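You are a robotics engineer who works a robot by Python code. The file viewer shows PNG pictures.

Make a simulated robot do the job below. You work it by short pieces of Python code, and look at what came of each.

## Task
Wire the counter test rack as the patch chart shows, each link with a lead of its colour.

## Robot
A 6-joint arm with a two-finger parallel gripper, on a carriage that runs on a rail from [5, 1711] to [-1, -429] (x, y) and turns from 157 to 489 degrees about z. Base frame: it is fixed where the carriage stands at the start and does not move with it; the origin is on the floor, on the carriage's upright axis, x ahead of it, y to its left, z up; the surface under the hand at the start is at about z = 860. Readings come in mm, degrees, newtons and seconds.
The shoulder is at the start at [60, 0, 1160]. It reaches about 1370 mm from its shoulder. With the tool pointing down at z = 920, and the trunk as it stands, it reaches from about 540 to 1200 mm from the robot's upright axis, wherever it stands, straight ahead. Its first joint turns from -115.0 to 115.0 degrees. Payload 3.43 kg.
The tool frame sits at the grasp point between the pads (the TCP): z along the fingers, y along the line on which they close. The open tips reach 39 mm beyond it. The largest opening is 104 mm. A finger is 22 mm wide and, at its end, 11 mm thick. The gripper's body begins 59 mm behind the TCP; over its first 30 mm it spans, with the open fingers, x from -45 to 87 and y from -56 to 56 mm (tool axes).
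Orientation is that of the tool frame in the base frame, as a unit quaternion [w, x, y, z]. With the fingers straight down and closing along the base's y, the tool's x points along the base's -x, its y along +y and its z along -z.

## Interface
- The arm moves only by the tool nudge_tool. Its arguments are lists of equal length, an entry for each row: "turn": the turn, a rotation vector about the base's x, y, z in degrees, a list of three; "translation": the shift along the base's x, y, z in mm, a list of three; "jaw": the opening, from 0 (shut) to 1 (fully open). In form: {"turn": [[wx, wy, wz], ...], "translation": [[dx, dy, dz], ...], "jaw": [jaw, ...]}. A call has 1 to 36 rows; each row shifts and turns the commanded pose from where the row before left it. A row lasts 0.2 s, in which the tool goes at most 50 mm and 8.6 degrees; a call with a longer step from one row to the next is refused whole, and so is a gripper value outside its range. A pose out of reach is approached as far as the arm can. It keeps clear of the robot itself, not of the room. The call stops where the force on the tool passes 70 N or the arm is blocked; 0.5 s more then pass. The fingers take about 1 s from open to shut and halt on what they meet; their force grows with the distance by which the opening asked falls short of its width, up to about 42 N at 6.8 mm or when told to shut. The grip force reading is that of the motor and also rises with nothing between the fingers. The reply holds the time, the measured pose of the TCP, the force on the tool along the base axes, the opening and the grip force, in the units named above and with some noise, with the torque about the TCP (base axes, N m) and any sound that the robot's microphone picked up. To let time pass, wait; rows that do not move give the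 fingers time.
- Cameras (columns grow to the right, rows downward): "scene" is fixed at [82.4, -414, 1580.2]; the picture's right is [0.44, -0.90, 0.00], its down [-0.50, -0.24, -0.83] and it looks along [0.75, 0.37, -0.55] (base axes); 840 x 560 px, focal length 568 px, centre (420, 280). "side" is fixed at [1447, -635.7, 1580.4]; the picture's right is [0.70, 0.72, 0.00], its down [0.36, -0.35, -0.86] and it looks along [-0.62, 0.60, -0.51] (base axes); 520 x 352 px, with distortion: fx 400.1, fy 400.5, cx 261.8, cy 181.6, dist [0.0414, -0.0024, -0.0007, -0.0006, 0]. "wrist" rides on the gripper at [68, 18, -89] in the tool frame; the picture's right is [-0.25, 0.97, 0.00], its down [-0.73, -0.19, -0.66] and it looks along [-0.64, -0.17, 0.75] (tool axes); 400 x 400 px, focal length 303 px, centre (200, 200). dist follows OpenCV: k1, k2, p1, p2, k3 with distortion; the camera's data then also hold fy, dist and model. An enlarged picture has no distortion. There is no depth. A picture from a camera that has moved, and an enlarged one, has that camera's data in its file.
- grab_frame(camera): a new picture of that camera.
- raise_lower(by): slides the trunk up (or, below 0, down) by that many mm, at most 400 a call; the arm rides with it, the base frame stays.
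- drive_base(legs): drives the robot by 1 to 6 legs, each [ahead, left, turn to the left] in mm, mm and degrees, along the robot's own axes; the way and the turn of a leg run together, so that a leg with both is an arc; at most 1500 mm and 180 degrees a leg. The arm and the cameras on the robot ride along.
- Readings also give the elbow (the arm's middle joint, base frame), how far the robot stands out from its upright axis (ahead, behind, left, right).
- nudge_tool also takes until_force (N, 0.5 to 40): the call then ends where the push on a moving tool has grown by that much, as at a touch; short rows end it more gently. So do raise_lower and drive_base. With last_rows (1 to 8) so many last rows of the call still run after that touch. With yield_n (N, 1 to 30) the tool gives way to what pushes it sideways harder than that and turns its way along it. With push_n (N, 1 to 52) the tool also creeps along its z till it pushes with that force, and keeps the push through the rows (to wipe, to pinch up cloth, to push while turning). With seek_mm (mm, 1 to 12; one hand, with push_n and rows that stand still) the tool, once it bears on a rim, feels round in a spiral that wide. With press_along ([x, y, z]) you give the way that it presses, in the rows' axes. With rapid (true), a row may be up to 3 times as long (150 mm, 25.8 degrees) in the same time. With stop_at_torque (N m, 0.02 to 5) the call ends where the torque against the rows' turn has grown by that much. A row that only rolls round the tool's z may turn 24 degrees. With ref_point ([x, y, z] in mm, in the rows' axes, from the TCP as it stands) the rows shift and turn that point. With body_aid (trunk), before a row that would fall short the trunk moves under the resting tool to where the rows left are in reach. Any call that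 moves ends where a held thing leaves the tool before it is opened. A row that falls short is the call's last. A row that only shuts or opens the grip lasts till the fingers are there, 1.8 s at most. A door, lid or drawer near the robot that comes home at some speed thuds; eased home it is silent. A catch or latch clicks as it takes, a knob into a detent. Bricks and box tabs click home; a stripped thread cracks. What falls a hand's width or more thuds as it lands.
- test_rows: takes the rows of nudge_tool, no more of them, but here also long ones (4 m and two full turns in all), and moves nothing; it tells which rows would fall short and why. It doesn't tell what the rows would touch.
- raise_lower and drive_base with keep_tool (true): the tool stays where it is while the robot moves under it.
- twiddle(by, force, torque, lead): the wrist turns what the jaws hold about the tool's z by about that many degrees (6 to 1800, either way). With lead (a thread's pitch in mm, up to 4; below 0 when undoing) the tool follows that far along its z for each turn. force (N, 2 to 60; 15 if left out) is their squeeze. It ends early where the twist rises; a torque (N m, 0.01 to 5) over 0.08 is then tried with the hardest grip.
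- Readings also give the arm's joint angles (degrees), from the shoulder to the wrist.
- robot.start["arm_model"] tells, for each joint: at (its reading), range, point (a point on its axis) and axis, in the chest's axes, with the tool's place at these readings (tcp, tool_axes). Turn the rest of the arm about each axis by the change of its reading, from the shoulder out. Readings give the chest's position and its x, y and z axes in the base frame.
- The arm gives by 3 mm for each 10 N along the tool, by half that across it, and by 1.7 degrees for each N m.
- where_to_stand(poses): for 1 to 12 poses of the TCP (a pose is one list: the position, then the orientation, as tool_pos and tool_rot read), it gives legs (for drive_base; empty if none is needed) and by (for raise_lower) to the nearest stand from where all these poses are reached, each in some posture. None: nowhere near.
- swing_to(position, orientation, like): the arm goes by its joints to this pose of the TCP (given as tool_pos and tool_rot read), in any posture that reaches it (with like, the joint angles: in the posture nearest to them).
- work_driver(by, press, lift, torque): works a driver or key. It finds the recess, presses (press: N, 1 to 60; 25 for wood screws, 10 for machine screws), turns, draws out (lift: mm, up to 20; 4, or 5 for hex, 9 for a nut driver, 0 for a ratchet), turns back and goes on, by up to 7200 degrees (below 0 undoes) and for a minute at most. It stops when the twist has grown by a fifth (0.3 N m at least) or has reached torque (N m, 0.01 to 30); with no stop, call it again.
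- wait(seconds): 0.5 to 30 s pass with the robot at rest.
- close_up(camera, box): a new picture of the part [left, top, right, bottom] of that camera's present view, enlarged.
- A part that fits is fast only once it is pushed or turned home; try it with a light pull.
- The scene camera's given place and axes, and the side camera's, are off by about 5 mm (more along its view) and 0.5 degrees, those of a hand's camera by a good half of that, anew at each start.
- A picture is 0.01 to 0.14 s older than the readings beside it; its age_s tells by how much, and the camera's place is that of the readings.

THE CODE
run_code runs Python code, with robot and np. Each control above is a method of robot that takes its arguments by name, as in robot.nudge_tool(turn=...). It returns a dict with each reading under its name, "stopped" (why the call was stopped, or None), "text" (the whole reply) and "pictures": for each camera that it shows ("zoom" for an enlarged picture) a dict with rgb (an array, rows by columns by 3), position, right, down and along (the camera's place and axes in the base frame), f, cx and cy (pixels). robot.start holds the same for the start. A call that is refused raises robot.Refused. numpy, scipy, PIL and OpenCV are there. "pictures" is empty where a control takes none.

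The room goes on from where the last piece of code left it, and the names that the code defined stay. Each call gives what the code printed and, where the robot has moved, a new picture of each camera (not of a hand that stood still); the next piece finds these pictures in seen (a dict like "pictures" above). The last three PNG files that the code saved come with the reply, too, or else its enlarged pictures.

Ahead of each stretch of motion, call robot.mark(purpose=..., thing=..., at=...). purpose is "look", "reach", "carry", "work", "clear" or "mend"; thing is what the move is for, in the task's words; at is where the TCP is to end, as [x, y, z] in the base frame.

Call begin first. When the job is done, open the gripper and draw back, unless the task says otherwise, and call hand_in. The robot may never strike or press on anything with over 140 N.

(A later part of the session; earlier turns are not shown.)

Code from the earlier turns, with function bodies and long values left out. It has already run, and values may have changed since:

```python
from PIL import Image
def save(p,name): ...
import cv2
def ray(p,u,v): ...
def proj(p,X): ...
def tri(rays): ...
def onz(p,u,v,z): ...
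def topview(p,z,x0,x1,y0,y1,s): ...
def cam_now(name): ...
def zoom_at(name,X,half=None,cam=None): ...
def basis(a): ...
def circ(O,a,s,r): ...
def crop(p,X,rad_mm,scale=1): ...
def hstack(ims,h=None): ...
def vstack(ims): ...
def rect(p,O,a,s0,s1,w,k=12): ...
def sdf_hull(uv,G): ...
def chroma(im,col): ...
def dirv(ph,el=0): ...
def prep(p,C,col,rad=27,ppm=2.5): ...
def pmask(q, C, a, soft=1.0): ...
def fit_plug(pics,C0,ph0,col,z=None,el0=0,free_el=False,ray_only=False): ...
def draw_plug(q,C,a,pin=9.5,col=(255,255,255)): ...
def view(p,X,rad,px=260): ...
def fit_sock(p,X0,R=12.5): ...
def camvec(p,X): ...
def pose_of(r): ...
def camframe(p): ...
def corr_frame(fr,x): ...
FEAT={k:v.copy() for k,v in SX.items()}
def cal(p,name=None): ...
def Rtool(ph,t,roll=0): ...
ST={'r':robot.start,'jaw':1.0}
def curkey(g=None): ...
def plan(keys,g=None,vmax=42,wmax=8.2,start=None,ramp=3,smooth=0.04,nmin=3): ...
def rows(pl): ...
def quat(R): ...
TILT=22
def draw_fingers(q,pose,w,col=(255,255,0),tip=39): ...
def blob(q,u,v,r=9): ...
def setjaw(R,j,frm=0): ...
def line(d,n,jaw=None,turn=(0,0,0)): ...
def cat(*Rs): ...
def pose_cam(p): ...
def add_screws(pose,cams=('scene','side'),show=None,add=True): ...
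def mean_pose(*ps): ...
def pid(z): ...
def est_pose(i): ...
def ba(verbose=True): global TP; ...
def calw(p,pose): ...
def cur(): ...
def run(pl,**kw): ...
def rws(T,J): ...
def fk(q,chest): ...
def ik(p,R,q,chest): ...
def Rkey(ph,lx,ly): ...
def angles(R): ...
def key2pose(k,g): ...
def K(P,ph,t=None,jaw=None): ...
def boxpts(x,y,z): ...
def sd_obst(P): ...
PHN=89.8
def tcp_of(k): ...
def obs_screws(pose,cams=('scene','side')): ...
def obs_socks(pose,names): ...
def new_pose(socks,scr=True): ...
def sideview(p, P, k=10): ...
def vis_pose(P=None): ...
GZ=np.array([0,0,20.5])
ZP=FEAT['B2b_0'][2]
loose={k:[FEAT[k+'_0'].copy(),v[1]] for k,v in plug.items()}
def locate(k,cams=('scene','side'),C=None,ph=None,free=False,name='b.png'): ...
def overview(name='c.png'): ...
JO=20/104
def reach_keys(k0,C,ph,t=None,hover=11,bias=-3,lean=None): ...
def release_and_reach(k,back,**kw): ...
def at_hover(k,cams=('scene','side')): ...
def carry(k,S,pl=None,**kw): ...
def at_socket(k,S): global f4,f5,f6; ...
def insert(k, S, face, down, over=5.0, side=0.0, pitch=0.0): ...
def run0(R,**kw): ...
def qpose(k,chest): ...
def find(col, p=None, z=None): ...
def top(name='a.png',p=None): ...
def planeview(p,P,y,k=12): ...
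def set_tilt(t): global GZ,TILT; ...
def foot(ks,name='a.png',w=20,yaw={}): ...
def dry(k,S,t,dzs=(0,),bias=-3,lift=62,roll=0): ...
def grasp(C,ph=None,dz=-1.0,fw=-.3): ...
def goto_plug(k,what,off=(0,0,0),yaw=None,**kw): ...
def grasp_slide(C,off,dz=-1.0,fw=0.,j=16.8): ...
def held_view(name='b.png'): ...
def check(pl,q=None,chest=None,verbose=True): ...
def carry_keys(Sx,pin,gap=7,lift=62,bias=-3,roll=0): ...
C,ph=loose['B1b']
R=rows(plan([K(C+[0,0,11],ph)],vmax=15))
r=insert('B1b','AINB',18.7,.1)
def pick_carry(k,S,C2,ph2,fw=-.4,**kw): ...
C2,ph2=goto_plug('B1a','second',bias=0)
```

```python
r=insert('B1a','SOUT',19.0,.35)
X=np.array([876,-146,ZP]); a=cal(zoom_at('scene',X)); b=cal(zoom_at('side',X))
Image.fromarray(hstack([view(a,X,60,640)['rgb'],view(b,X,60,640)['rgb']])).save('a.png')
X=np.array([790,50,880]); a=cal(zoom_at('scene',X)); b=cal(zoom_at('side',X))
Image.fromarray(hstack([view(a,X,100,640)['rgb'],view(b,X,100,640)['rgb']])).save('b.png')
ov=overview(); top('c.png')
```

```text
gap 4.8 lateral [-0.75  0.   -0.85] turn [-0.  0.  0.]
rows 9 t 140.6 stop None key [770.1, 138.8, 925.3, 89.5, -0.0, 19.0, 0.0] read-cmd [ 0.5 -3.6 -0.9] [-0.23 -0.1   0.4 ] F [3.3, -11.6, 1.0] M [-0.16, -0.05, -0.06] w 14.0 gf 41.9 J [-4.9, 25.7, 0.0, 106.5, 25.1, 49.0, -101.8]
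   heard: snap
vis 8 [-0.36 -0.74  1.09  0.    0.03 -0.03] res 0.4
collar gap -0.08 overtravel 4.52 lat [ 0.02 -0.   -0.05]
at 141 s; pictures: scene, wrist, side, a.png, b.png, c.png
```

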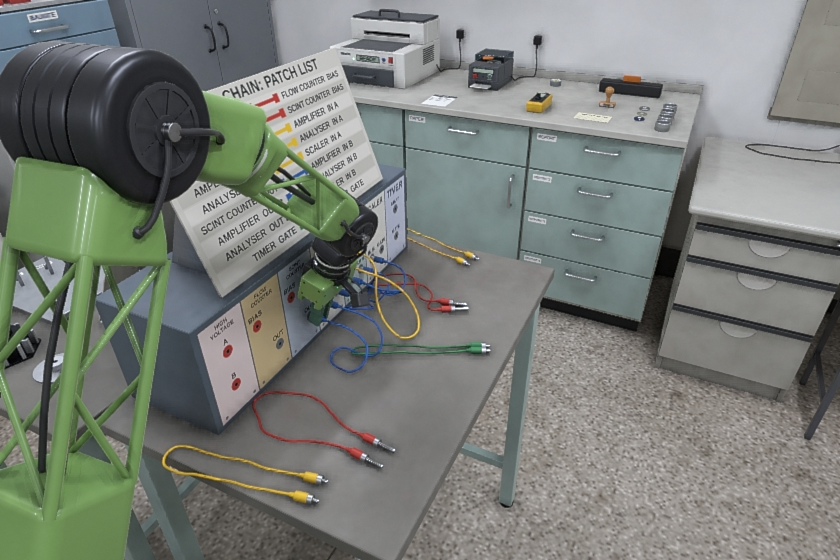

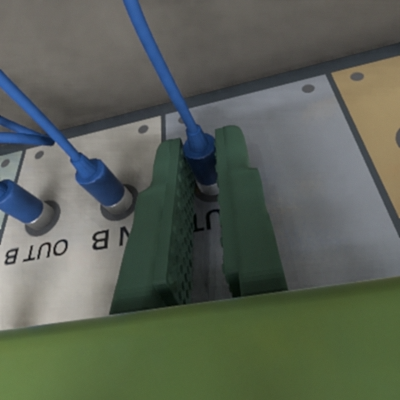

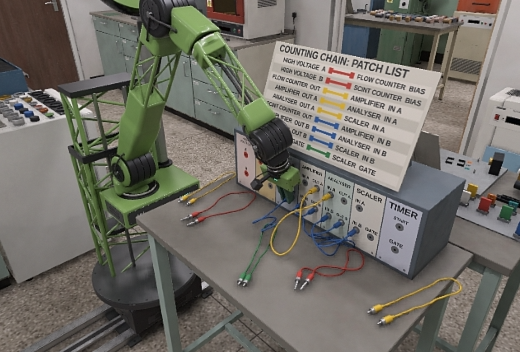

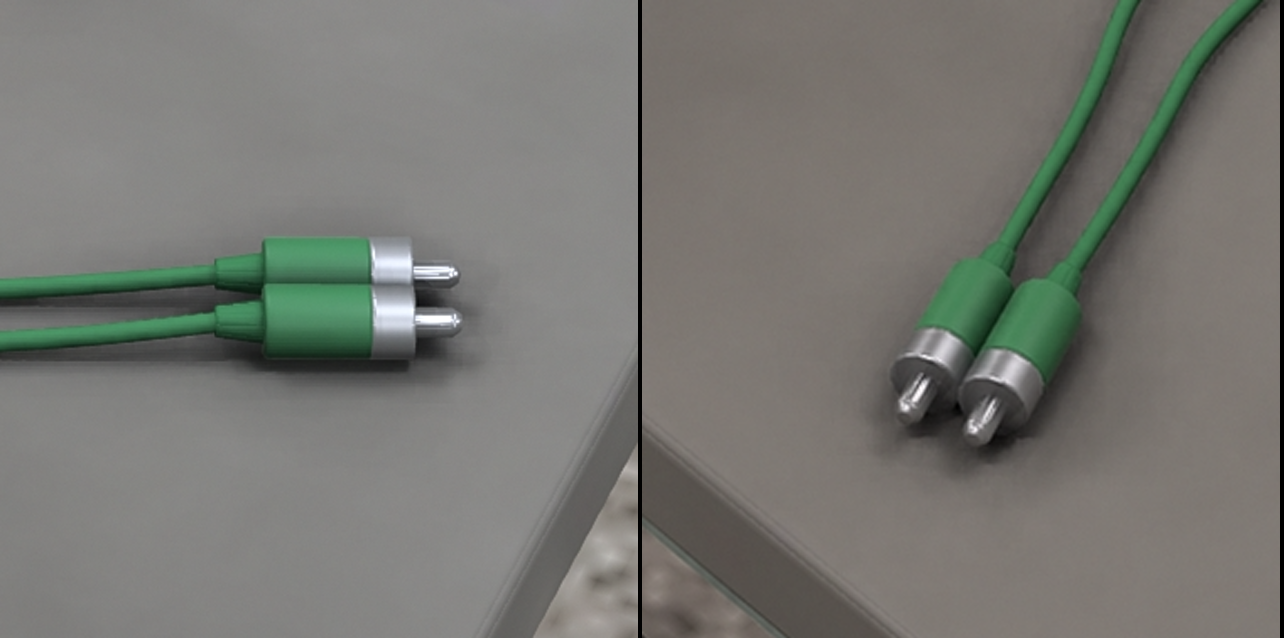

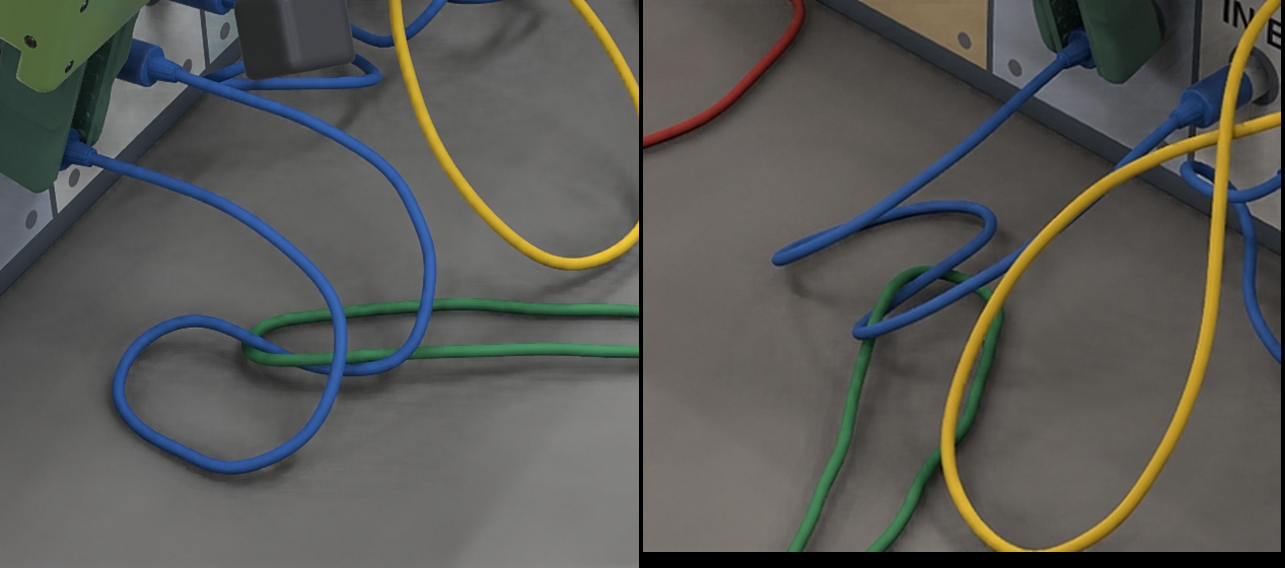

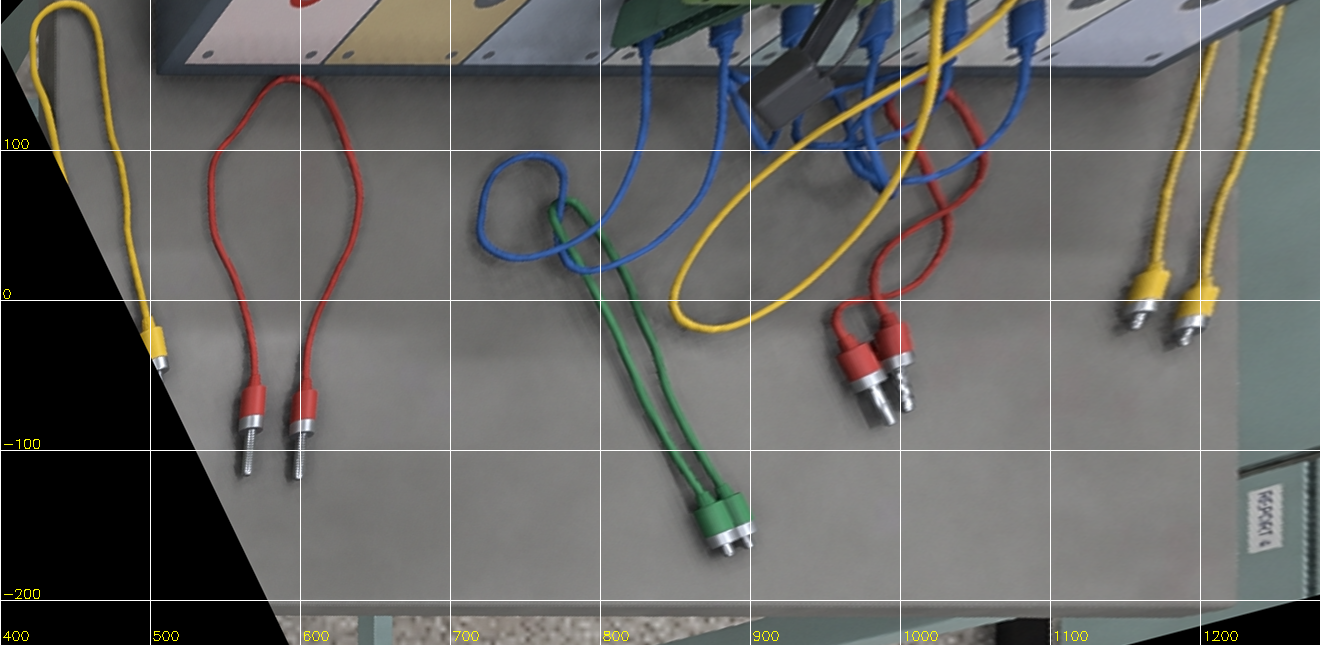

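```python
X=np.array([876,-146,ZP]); a=cal(zoom_at('scene',X)); b=cal(zoom_at('side',X)); qa=view(a,X,60,640); qb=view(b,X,60,640); ob=qa['rgb'].shape[1]+4
for k,t,e in(('Ga',((462,321),(905,419)),((217,322),(1003,247))),('Gb',((459,274),(973,440)),((217,274),(1070,269)))):
    T,e1=tri([ray(qa,*t[0]),ray(qb,t[1][0]-ob,t[1][1])]); B,e2=tri([ray(qa,*e[0]),ray(qb,e[1][0]-ob,e[1][1])]); d=T-B; ph=np.degrees(np.arctan2(d[1],d[0]))
    loose[k]=[np.r_[(B+dirv(ph)*19)[:2],ZP],ph]; print(k,T.round(1),B.round(1),round(e1[0],2),round(e2[0],2),np.linalg.norm(d).round(1),loose[k])
def localtop(p,C,ph,z,s=(-90,40),w=40,k=6):
    a=dirv(ph); e=np.cross([0,0,1],a); S,T=np.meshgrid(np.arange(s[0],s[1],1/k),np.arange(w,-w,-1/k)); O=np.r_[C[:2],z]
    uv=(proj(p,O+S[...,None]*a+T[...,None]*e)-.5).astype(np.float32); im=cv2.remap(np.asarray(p['rgb']).astype(np.uint8),uv[...,0],uv[...,1],cv2.INTER_CUBIC)
    for x in range(s[0],s[1],10): im[::6,(x-s[0])*k]=255; cv2.putText(im,str(x),((x-s[0])*k+2,12),0,.4,(255,255,0),1)
    for y in range(-w+10,w,10): im[(w-y)*k,::6]=255; cv2.putText(im,str(y),(2,(w-y)*k-2),0,.4,(255,255,0),1)
    return im
C,ph=loose['Gb']; a2=cal(zoom_at('scene',C-dirv(ph)*25)); b2=cal(zoom_at('side',C-dirv(ph)*25))
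Image.fromarray(vstack([hstack([localtop(p,C,ph,z) for p in(a2,b2)]) for z in(ZP-1,ZP-5)])).save('a.png')
```

```text
Ga [ 887.3 -170.3  866.9] [ 867.2 -128.4  867.5] 0.11 0.7 46.5 [array([ 875.42262919, -145.52361109,  867.08702064]), np.float64(-64.36363740512391)]
Gb [ 900.  -165.   866.9] [ 880.3 -123.1  867.3] 0.05 0.63 46.3 [array([ 888.39462117, -140.31519965,  867.08702064]), np.float64(-64.86162037242525)]
at 141 s; pictures: a.png
```

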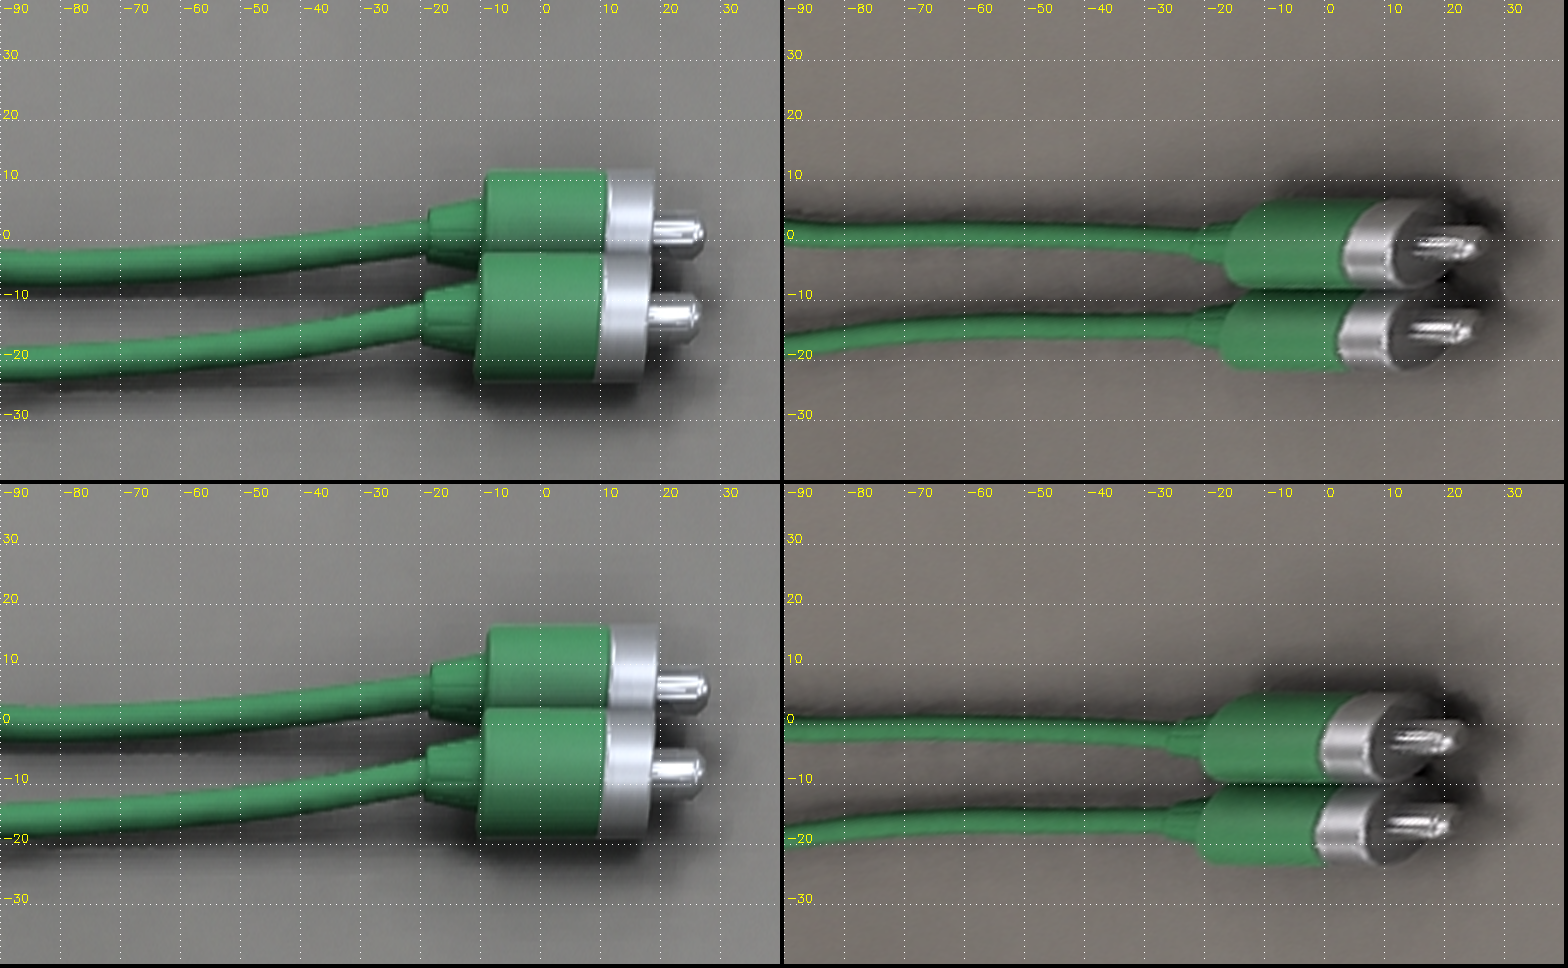

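```python
C,ph=loose['Gb']; a=dirv(ph); e=np.cross([0,0,1],a); Pt=C-a*42+e*8.0; loose['tmp']=[Pt,ph]
A,B=release_and_reach('tmp',ST['back'],bias=0); D=B
# keep high over the yellow loop
k0=curkey(); k0[:3]-=dirv(PHN)*ST['back']; k0[6]=JO; keys=reach_keys(k0,Pt,ph,bias=0); print(np.round(keys,0))
keys[1][0]-=3; keys[2][:3]=[790,-40,975]; keys[3][:3]=[862,-98,935]
pl=plan(keys,start=k0); check(pl); B=rows(pl); B['jaw']=[JO]*len(B['jaw']); R=cat(A,B); t=robot.test_rows(**R)['text']; assert t.startswith('every'),t
robot.mark(purpose='reach',thing='green lead, first plug',at=tcp_of(K(Pt,ph)))
r=run(R); P=vis_pose(); ST['pose']=P; d=curkey()[:3]-Pt; print('along',(d@a).round(2),'lat',(d@e).round(2),'z',d[2].round(2))
w=calw(zoom_at('wrist',Pt,half=110),P); s_=cal(zoom_at('scene',C))
Image.fromarray(vstack([localtop(w,C,ph,ZP-4),localtop(s_,C,ph,ZP-4)])).save('a.png')
```

```text
n 23 ikerr 0.0 margin [107.  42.  41. 138.  62.  70.] maxstep [ 1.   0.8  1.1  3.   1.9 10.4] min|J5| 41.8 clear [ 4. 58. 93.] at [0 0 0] end [  2.  33.  99. -26.  42.  81.]
   link centre to table/rack 161
[[770. 126. 948.  90.  -0.  19.   0.]
 [792.  81. 962.  68.   1.  14.   0.]
 [841. -22. 950.  12.   4.   1.   0.]
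 [873. -90. 922. -46.   7. -13.   0.]
 [878. -99. 892. -65.   8. -17.   0.]
 [878. -99. 878. -65.   8. -17.   0.]]
n 23 ikerr 0.0 margin [107.  41.  41. 138.  62.  70.] maxstep [ 1.   1.2  1.2  3.   1.9 10.7] min|J5| 41.8 clear [ 4. 58. 93.] at [0 0 0] end [  2.  33.  99. -26.  42.  81.]
   link centre to table/rack 161
rows 25 t 146.3 stop None key [877.8, -98.9, 878.1, -64.9, 8.1, -17.2, 0.2] read-cmd [-1.  -1.8 -0.4] [0.05 0.04 0.28] F [-0.1, -0.6, -0.2] M [0.01, -0.02, 0.0] w 19.4 gf 0.0 J [2.3, 32.9, 0.0, 99.3, -25.5, 41.8, 80.5]
vis 4 [ 0.19  0.37  0.52 -0.01  0.    0.  ] res 0.5
along 0.69 lat -1.48 z 11.74
at 146 s; pictures: scene, wrist, side, a.png
```

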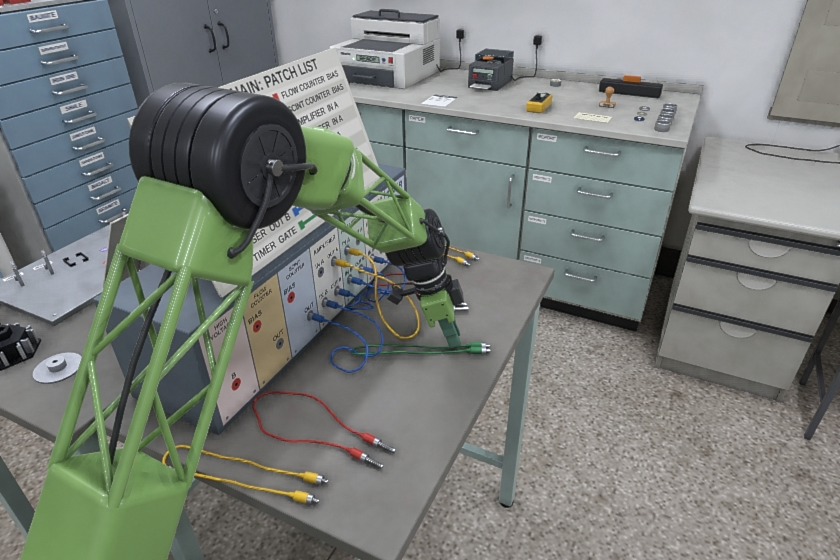

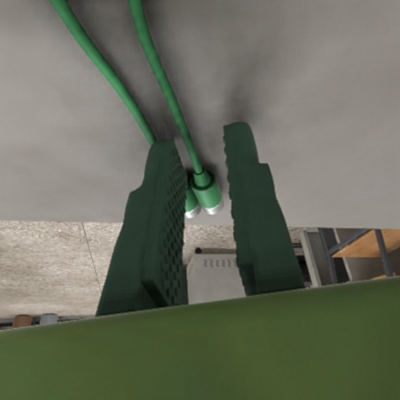

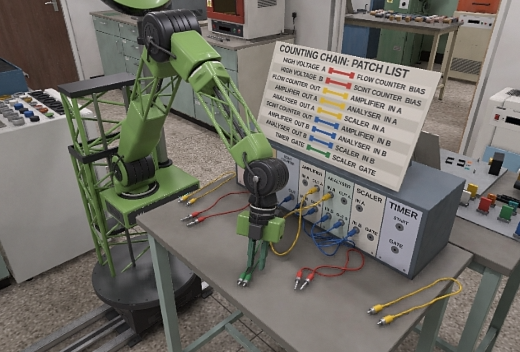

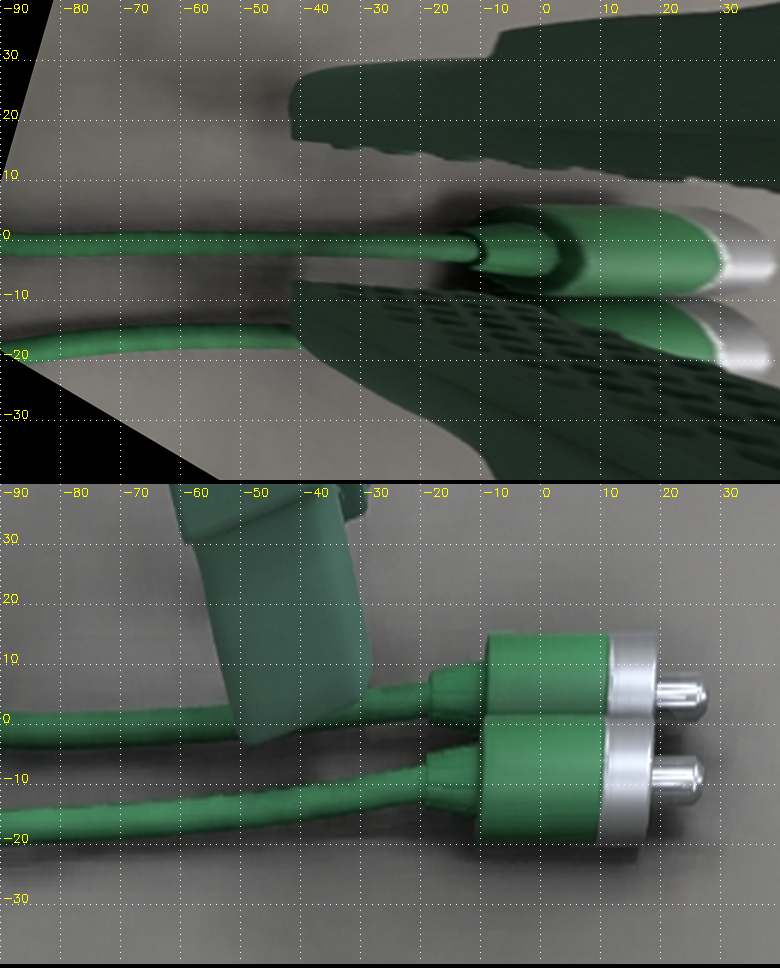

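```python
robot.mark(purpose='work',thing='green lead, part the two touching plugs',at=tcp_of(K(Pt+e*26+[0,0,1.2],ph)))
z=np.array([0,0,1.]); T=[e*.5-z*4.5,-z*4,-z*2+e*.3,e*3,e*6,e*7,e*6,e*3.7]
r=run(rws(T,[JO]*len(T))); P=vis_pose(); ST['pose']=P; d=curkey()[:3]-C; print('along',(d@a).round(2),'lat',(d@e).round(2),'z',d[2].round(2))
w=calw(zoom_at('wrist',C+e*20-a*20,half=130),P); s_=cal(zoom_at('scene',C)); s2_=cal(zoom_at('side',C))
Image.fromarray(vstack([localtop(p,C+e*15,ph,ZP) for p in(w,s_,s2_)])).save('a.png')
```

```text
rows 8 t 148.2 stop None key [900.7, -88.9, 868.3, -64.6, 8.0, -17.2, 0.2] read-cmd [1.4 1.1 0.7] [0.11 0.04 0.17] F [0.5, 0.1, 1.1] M [-0.01, -0.07, 0.0] w 19.4 gf 0.1 J [1.4, 35.0, 0.0, 96.2, -25.1, 42.9, 80.6]
vis 4 [-0.09 -0.4  -0.13  0.01  0.    0.  ] res 0.7
along -41.47 lat 34.74 z 1.16
at 149 s; pictures: scene, wrist, side, a.png
```

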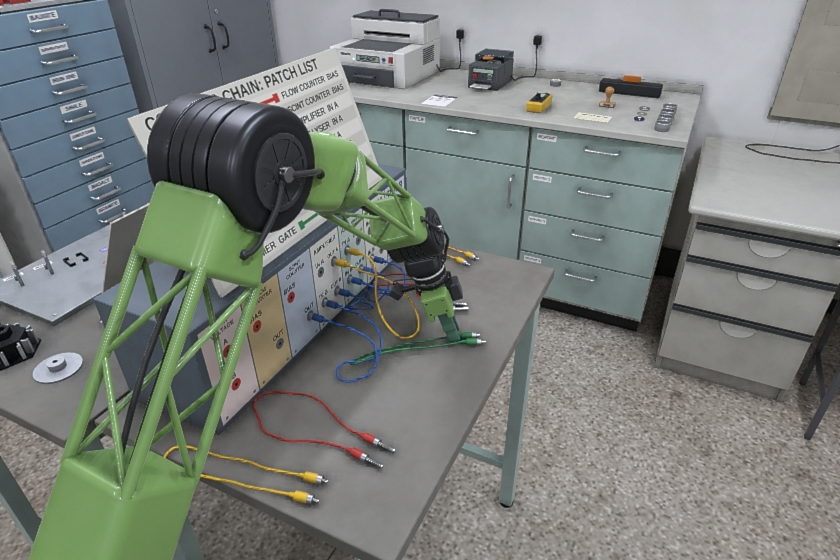

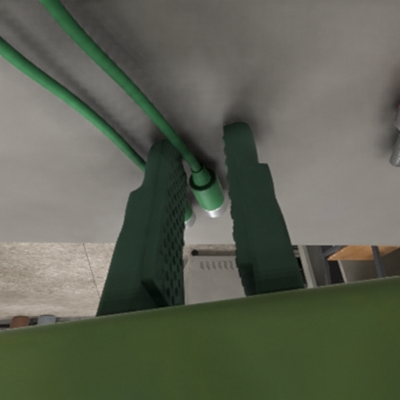

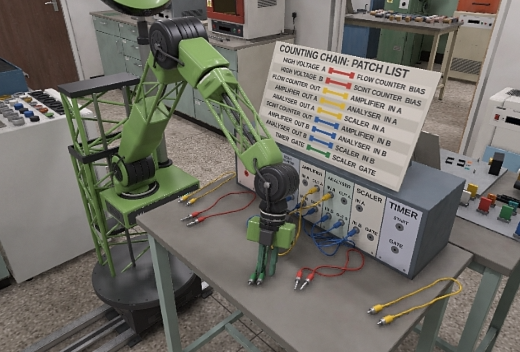

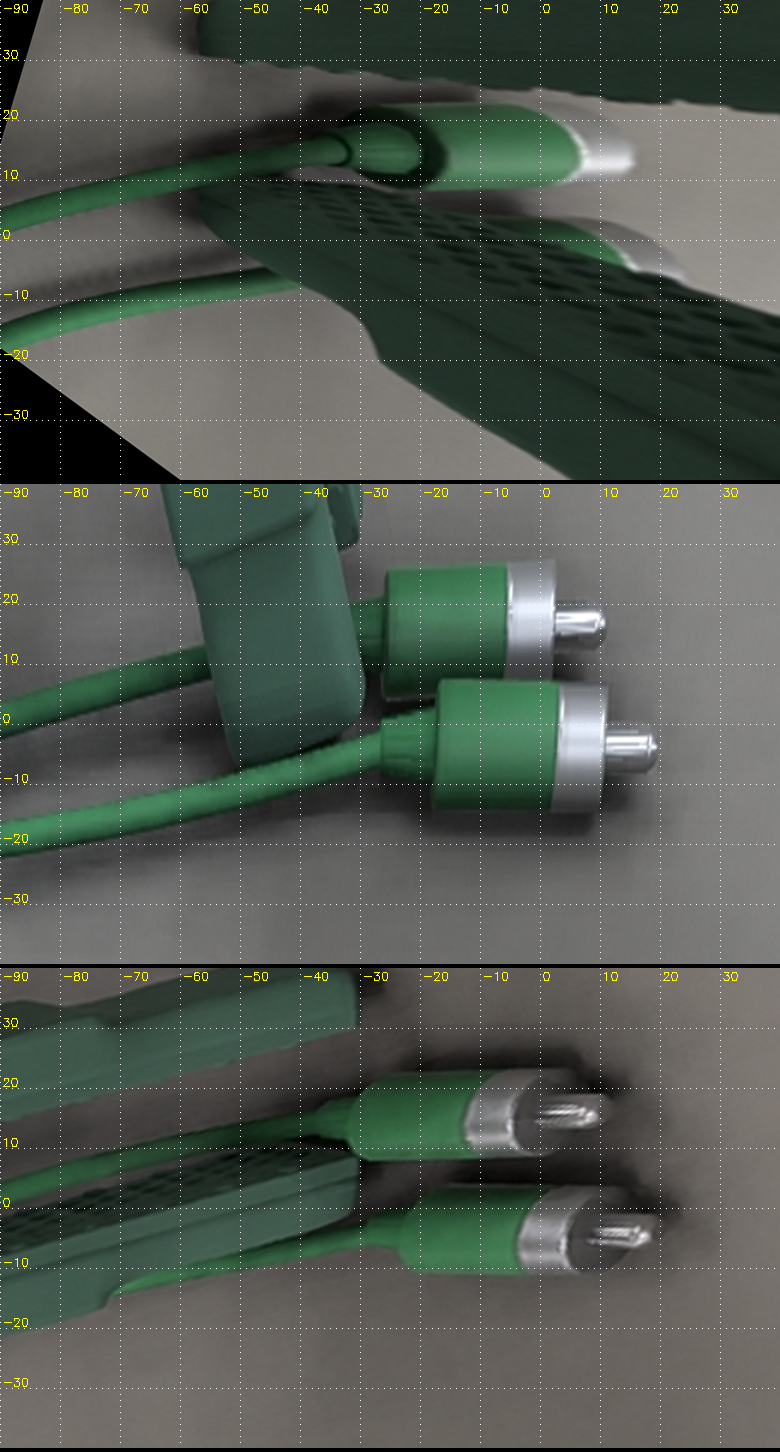

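```python
robot.mark(purpose='reach',thing='green lead, first plug',at=tcp_of(K(C-a*16+e*31,ph)))
T=[-e*3.4+a*1,a*8,a*9,a*7]
r=run(rws(T,[JO]*len(T))); P=vis_pose(); ST['pose']=P; d=curkey()[:3]-C; print('along',(d@a).round(2),'lat',(d@e).round(2),'z',d[2].round(2))
w=calw(zoom_at('wrist',C+e*25-a*15,half=110),P); s_=cal(zoom_at('scene',C)); s2_=cal(zoom_at('side',C))
Image.fromarray(vstack([hstack([localtop(p,C+e*15,ph,ZP,s=(-70,50)) for p in(w,s_)]),hstack([localtop(s2_,C+e*15,ph,ZP,s=(-70,50)),np.asarray(w['rgb']).astype(np.uint8)])])).save('a.png')
```

```text
rows 4 t 150.2 stop None key [909.8, -112.1, 868.3, -64.4, 8.1, -17.1, 0.2] read-cmd [-1.6  2.5 -1.1] [0.29 0.01 0.03] F [-2.3, 6.8, 6.2] M [0.23, -0.01, 0.08] w 19.4 gf 0.0 J [3.0, 35.5, 0.0, 95.2, -24.3, 42.8, 78.4]
vis 4 [ 0.5   0.06  0.8  -0.01  0.01  0.  ] res 0.5
along -18.92 lat 31.52 z 0.8
at 150 s; pictures: scene, wrist, side, a.png
```

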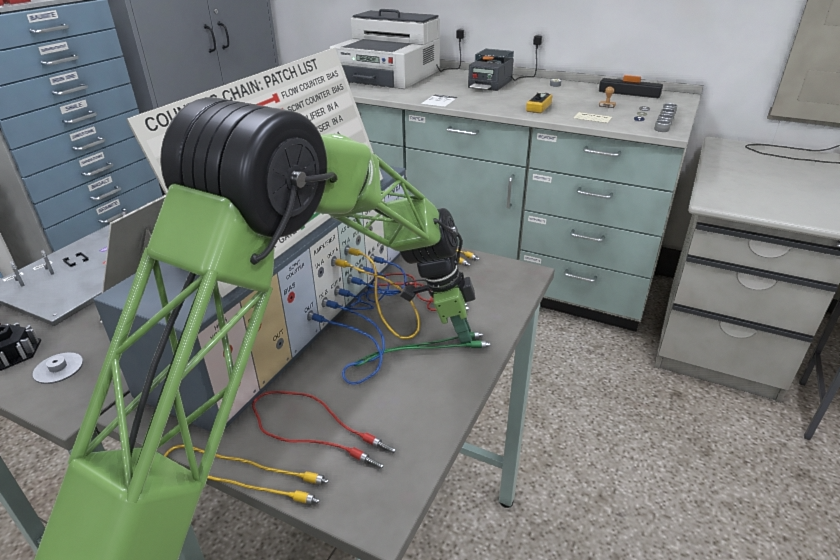

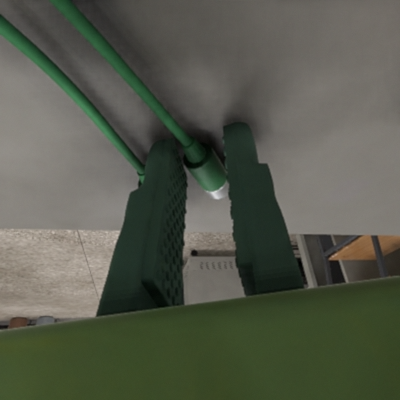

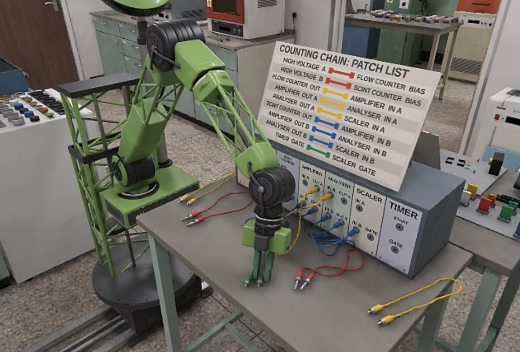

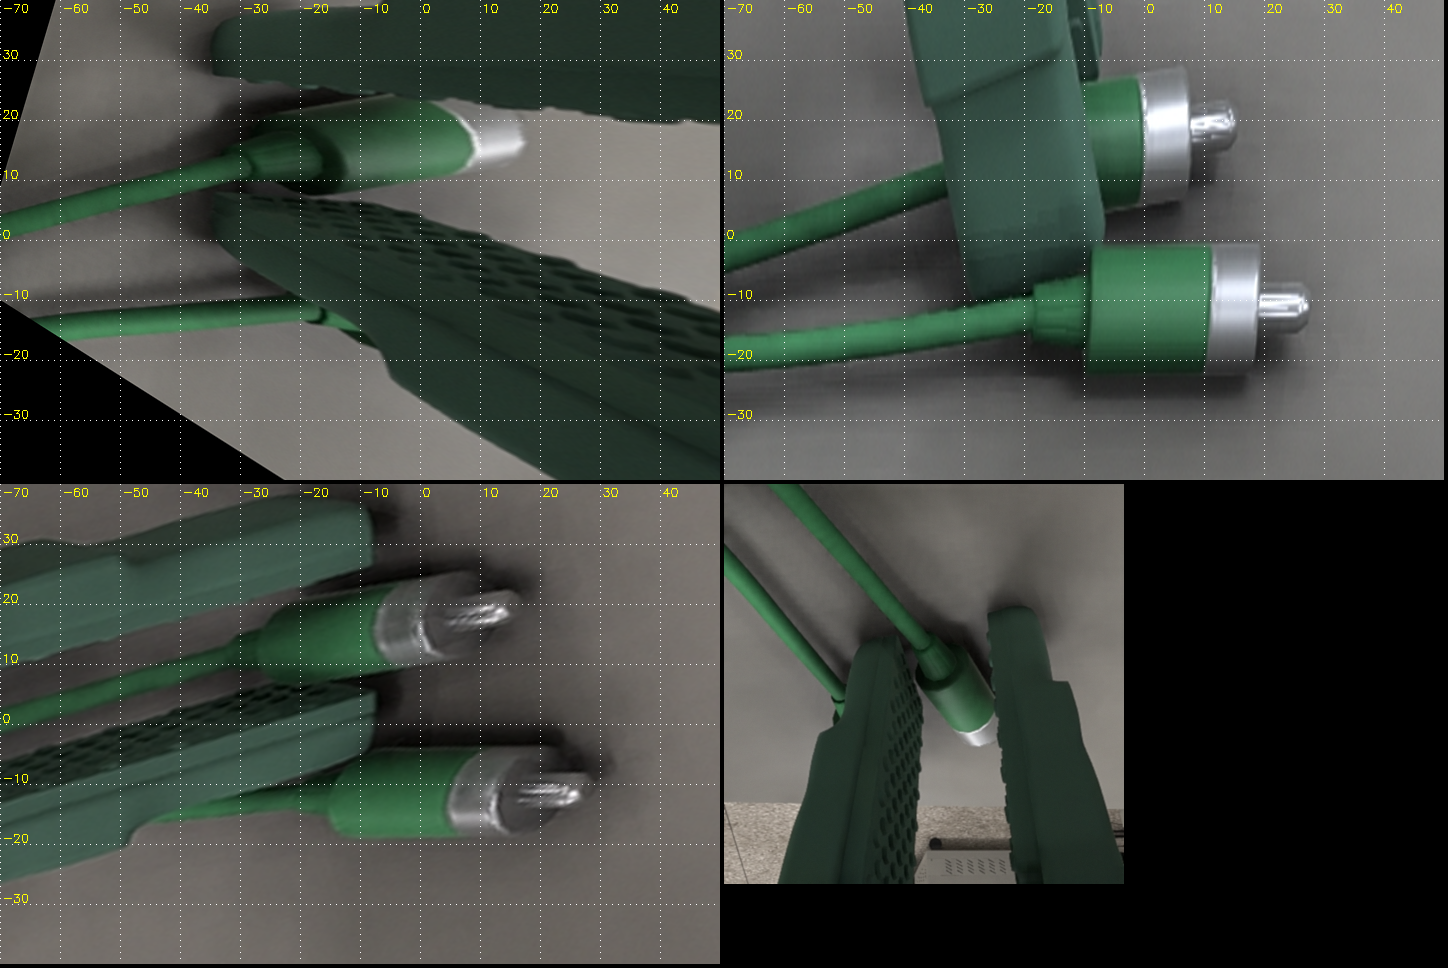

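```python
Pc=np.r_[(C-a*16.5+e*31.3)[:2],867.7]; ST['pose']=key2pose(np.r_[Pc,ph+.3,8.05,-17.2,0],GZ)
j=16.8/104; R=rws([a*2.5+z*1.3,a*1.7-e*.7,-z*1.6,-z*1.0,[0,0,0],[0,0,0]],[JO,j,j,j,j,0]); R['turn'][0]=[0,0,2.]; R['turn'][1]=[0,0,2.]
R['translation'][0]=(np.array(R['translation'][0])-e*.2).tolist()
r=run(R); G=held_view(); print(G.round(2),curkey().round(2))
ov=overview()
```

```text
rows 6 t 151.9 stop None key [911.1, -116.1, 866.4, -60.6, 9.2, -16.6, 0.0] read-cmd [-0.8  0.2  0.5] [ 0.35  0.03 -0.29] F [1.1, 0.9, 3.8] M [-0.01, -0.02, -0.01] w 13.8 gf 41.9 J [3.5, 35.5, 0.0, 95.5, -24.3, 41.2, 74.6]
   mean force: [-0.02, -0.65, 4.65]
vis 4 [ 0.2  -0.43  0.15  0.    0.    0.  ] res 0.2
[ 910.72 -116.26  867.07] [ 911.08 -116.07  866.4   -60.56    9.23  -16.6     0.  ]
at 152 s; pictures: scene, wrist, side, b.png, c.png
```

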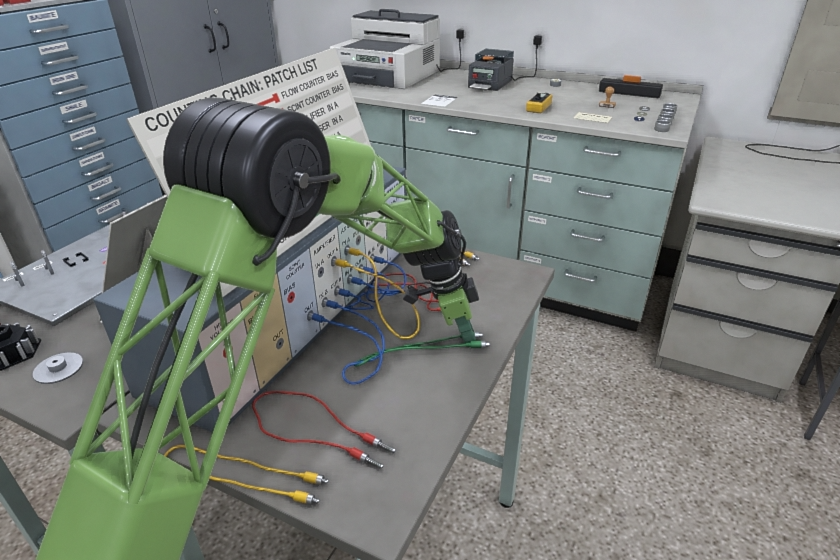

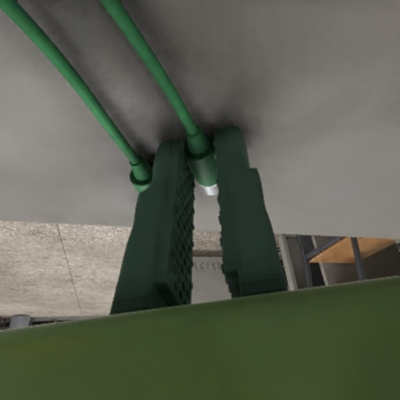

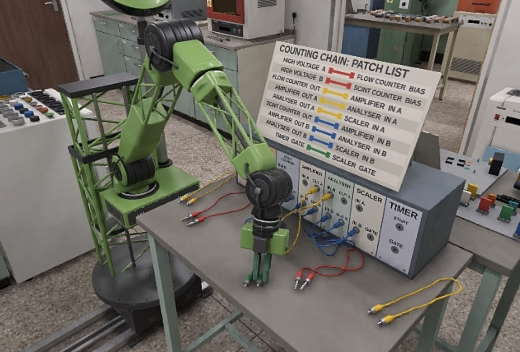

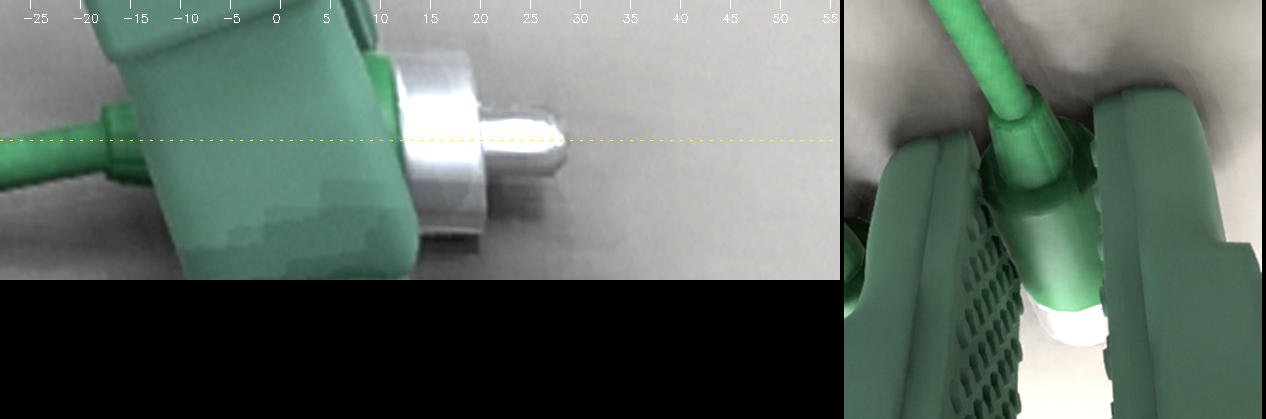

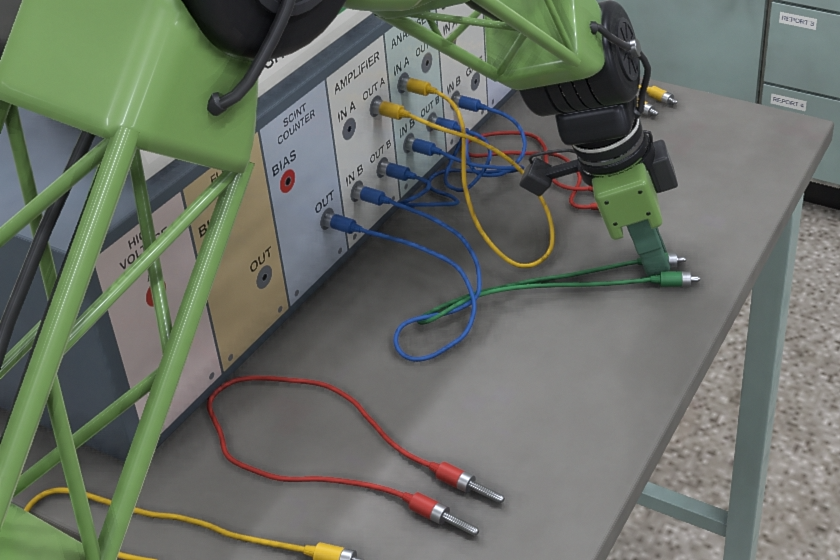

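```python
keys=carry_keys('CGATE',9.5,bias=0,lift=70,gap=8)
keys[1][:3]=[930,-114,915]; keys[2][:3]=[1010,-60,945]; keys[3][:3]=[1044,45,938]; print(np.round(keys,0))
pl=plan(keys); r=carry('Gb','CGATE',pl=pl); assert r['stopped'] is None; at_socket('Gb','CGATE'); ov=overview()
```

```text
[[ 911. -116.  880.  -59.    9.  -16.    0.]
 [ 930. -114.  915.  -38.    8.  -11.    0.]
 [1010.  -60.  945.   15.    5.    1.    0.]
 [1044.   45.  938.   67.    1.   14.    0.]
 [1046.  107.  925.   90.    0.   19.    0.]
 [1046.  117.  925.   90.    0.   19.    0.]]
n 22 ikerr 0.0 margin [107.  52.  52. 139.  44.  77.] maxstep [ 1.1  1.1  3.1  3.2  2.5 10.9] min|J5| 41.2 clear [21. 70. 97.] at [22 22 22] end [ -2.  47.  62.  20.  71. -94.]
   link centre to table/rack 158
rows 22 t 156.8 stop None key [1046.0, 117.0, 925.3, 89.8, 0.1, 19.0, 0.0] read-cmd [-1.5  1.  -2.3] [-0.2   0.18 -0.35] F [0.4, 0.4, -0.5] M [0.03, 0.0, -0.04] w 13.8 gf 42.0 J [-2.5, 47.1, 0.0, 62.5, 20.1, 70.7, -93.7]
vis 8 [ 0.35 -0.16  0.65 -0.   -0.08  0.17] res 1.2
vis-cmd [-0.88  0.42 -1.19] [-0.12 -0.03 -0.06]
socket-G [ 1.   35.07  0.79] [89.68  0.04 18.94]
at 159 s; pictures: scene, wrist, side, a.png, c.png
```

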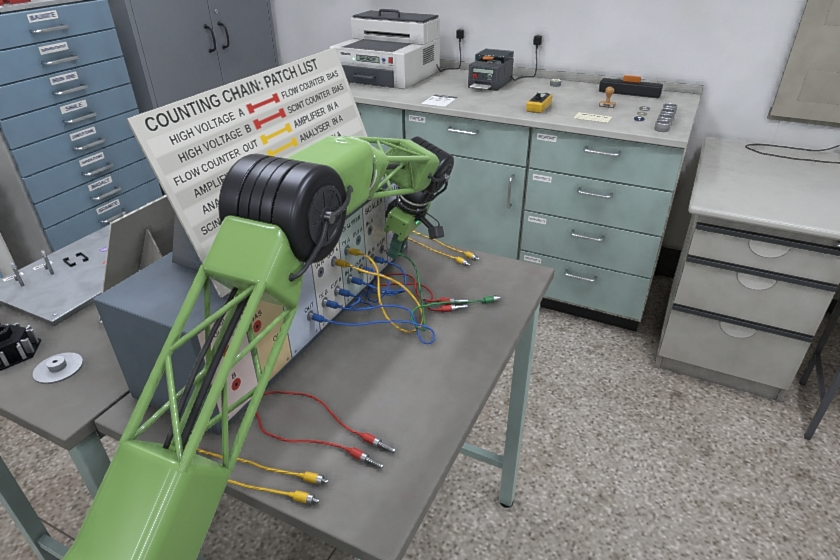

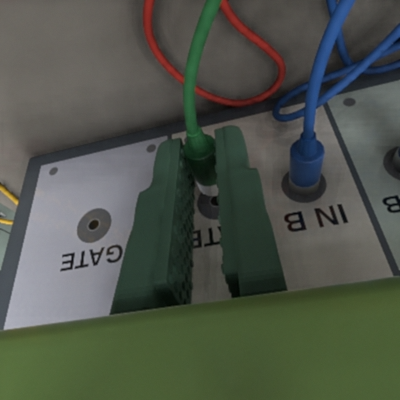

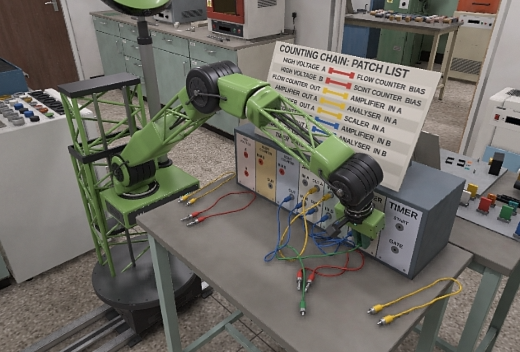

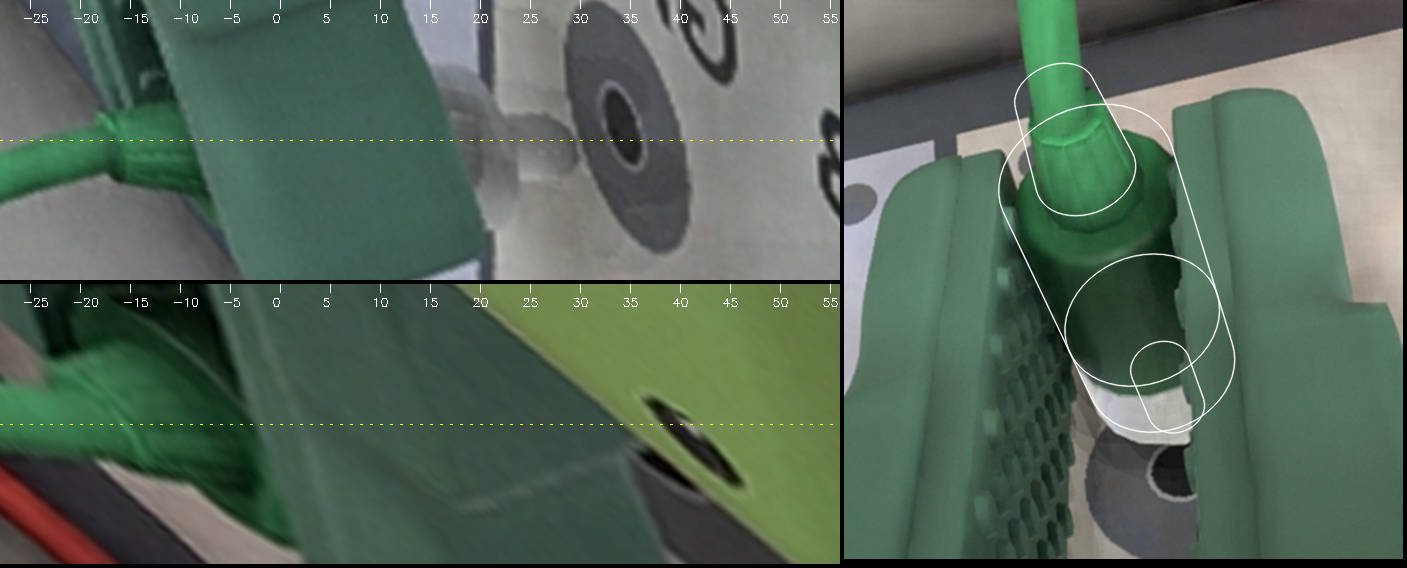

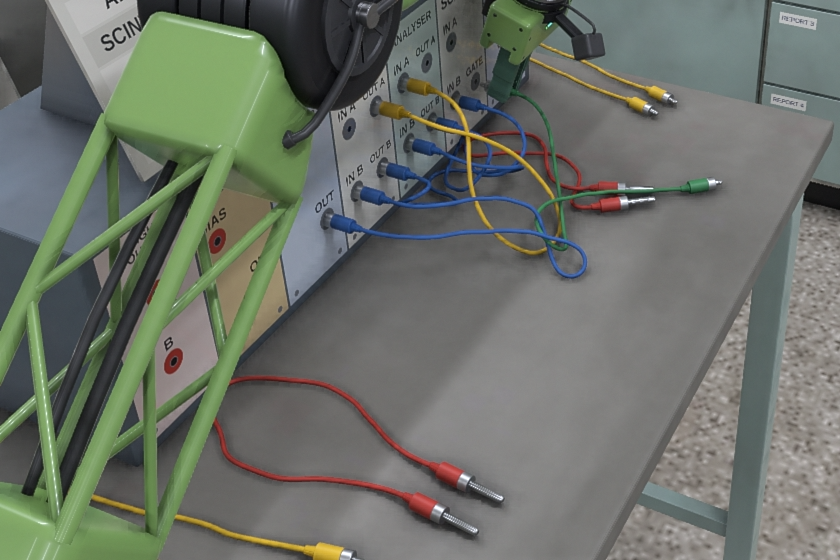

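```python
r=insert('Gb','CGATE',20.0,.65)
ov=overview(); print(find('G')); top('c.png')
X=np.array([930,-30,880]); a_=cal(zoom_at('scene',X,half=95)); b_=cal(zoom_at('side',X,half=65))
Image.fromarray(hstack([np.asarray(a_['rgb']).astype(np.uint8),cv2.resize(np.asarray(b_['rgb']).astype(np.uint8),None,fx=1.58,fy=1.58,interpolation=cv2.INTER_CUBIC)])).save('a.png')
```

```text
gap 5.6 lateral [ 0.82 -0.    1.48] turn [ 0. -0.  0.]
rows 9 t 160.9 stop None key [1046.0, 137.1, 925.6, 89.7, 0.0, 18.9, 0.0] read-cmd [ 1.7 -3.7  0.8] [-0.39  0.13  0.18] F [-0.1, -8.2, -0.4] M [-0.23, -0.03, -0.05] w 13.8 gf 41.7 J [-3.4, 47.3, 0.0, 61.8, 19.6, 70.9, -92.8]
   heard: snap
vis 8 [-1.97 -0.44 -0.15 -0.   -0.02 -0.  ] res 0.4
collar gap -0.34 overtravel 4.26 lat [-0.07  0.   -0.02]
[(1040, -109, 507)]
at 161 s; pictures: scene, wrist, side, c.png, a.png
```

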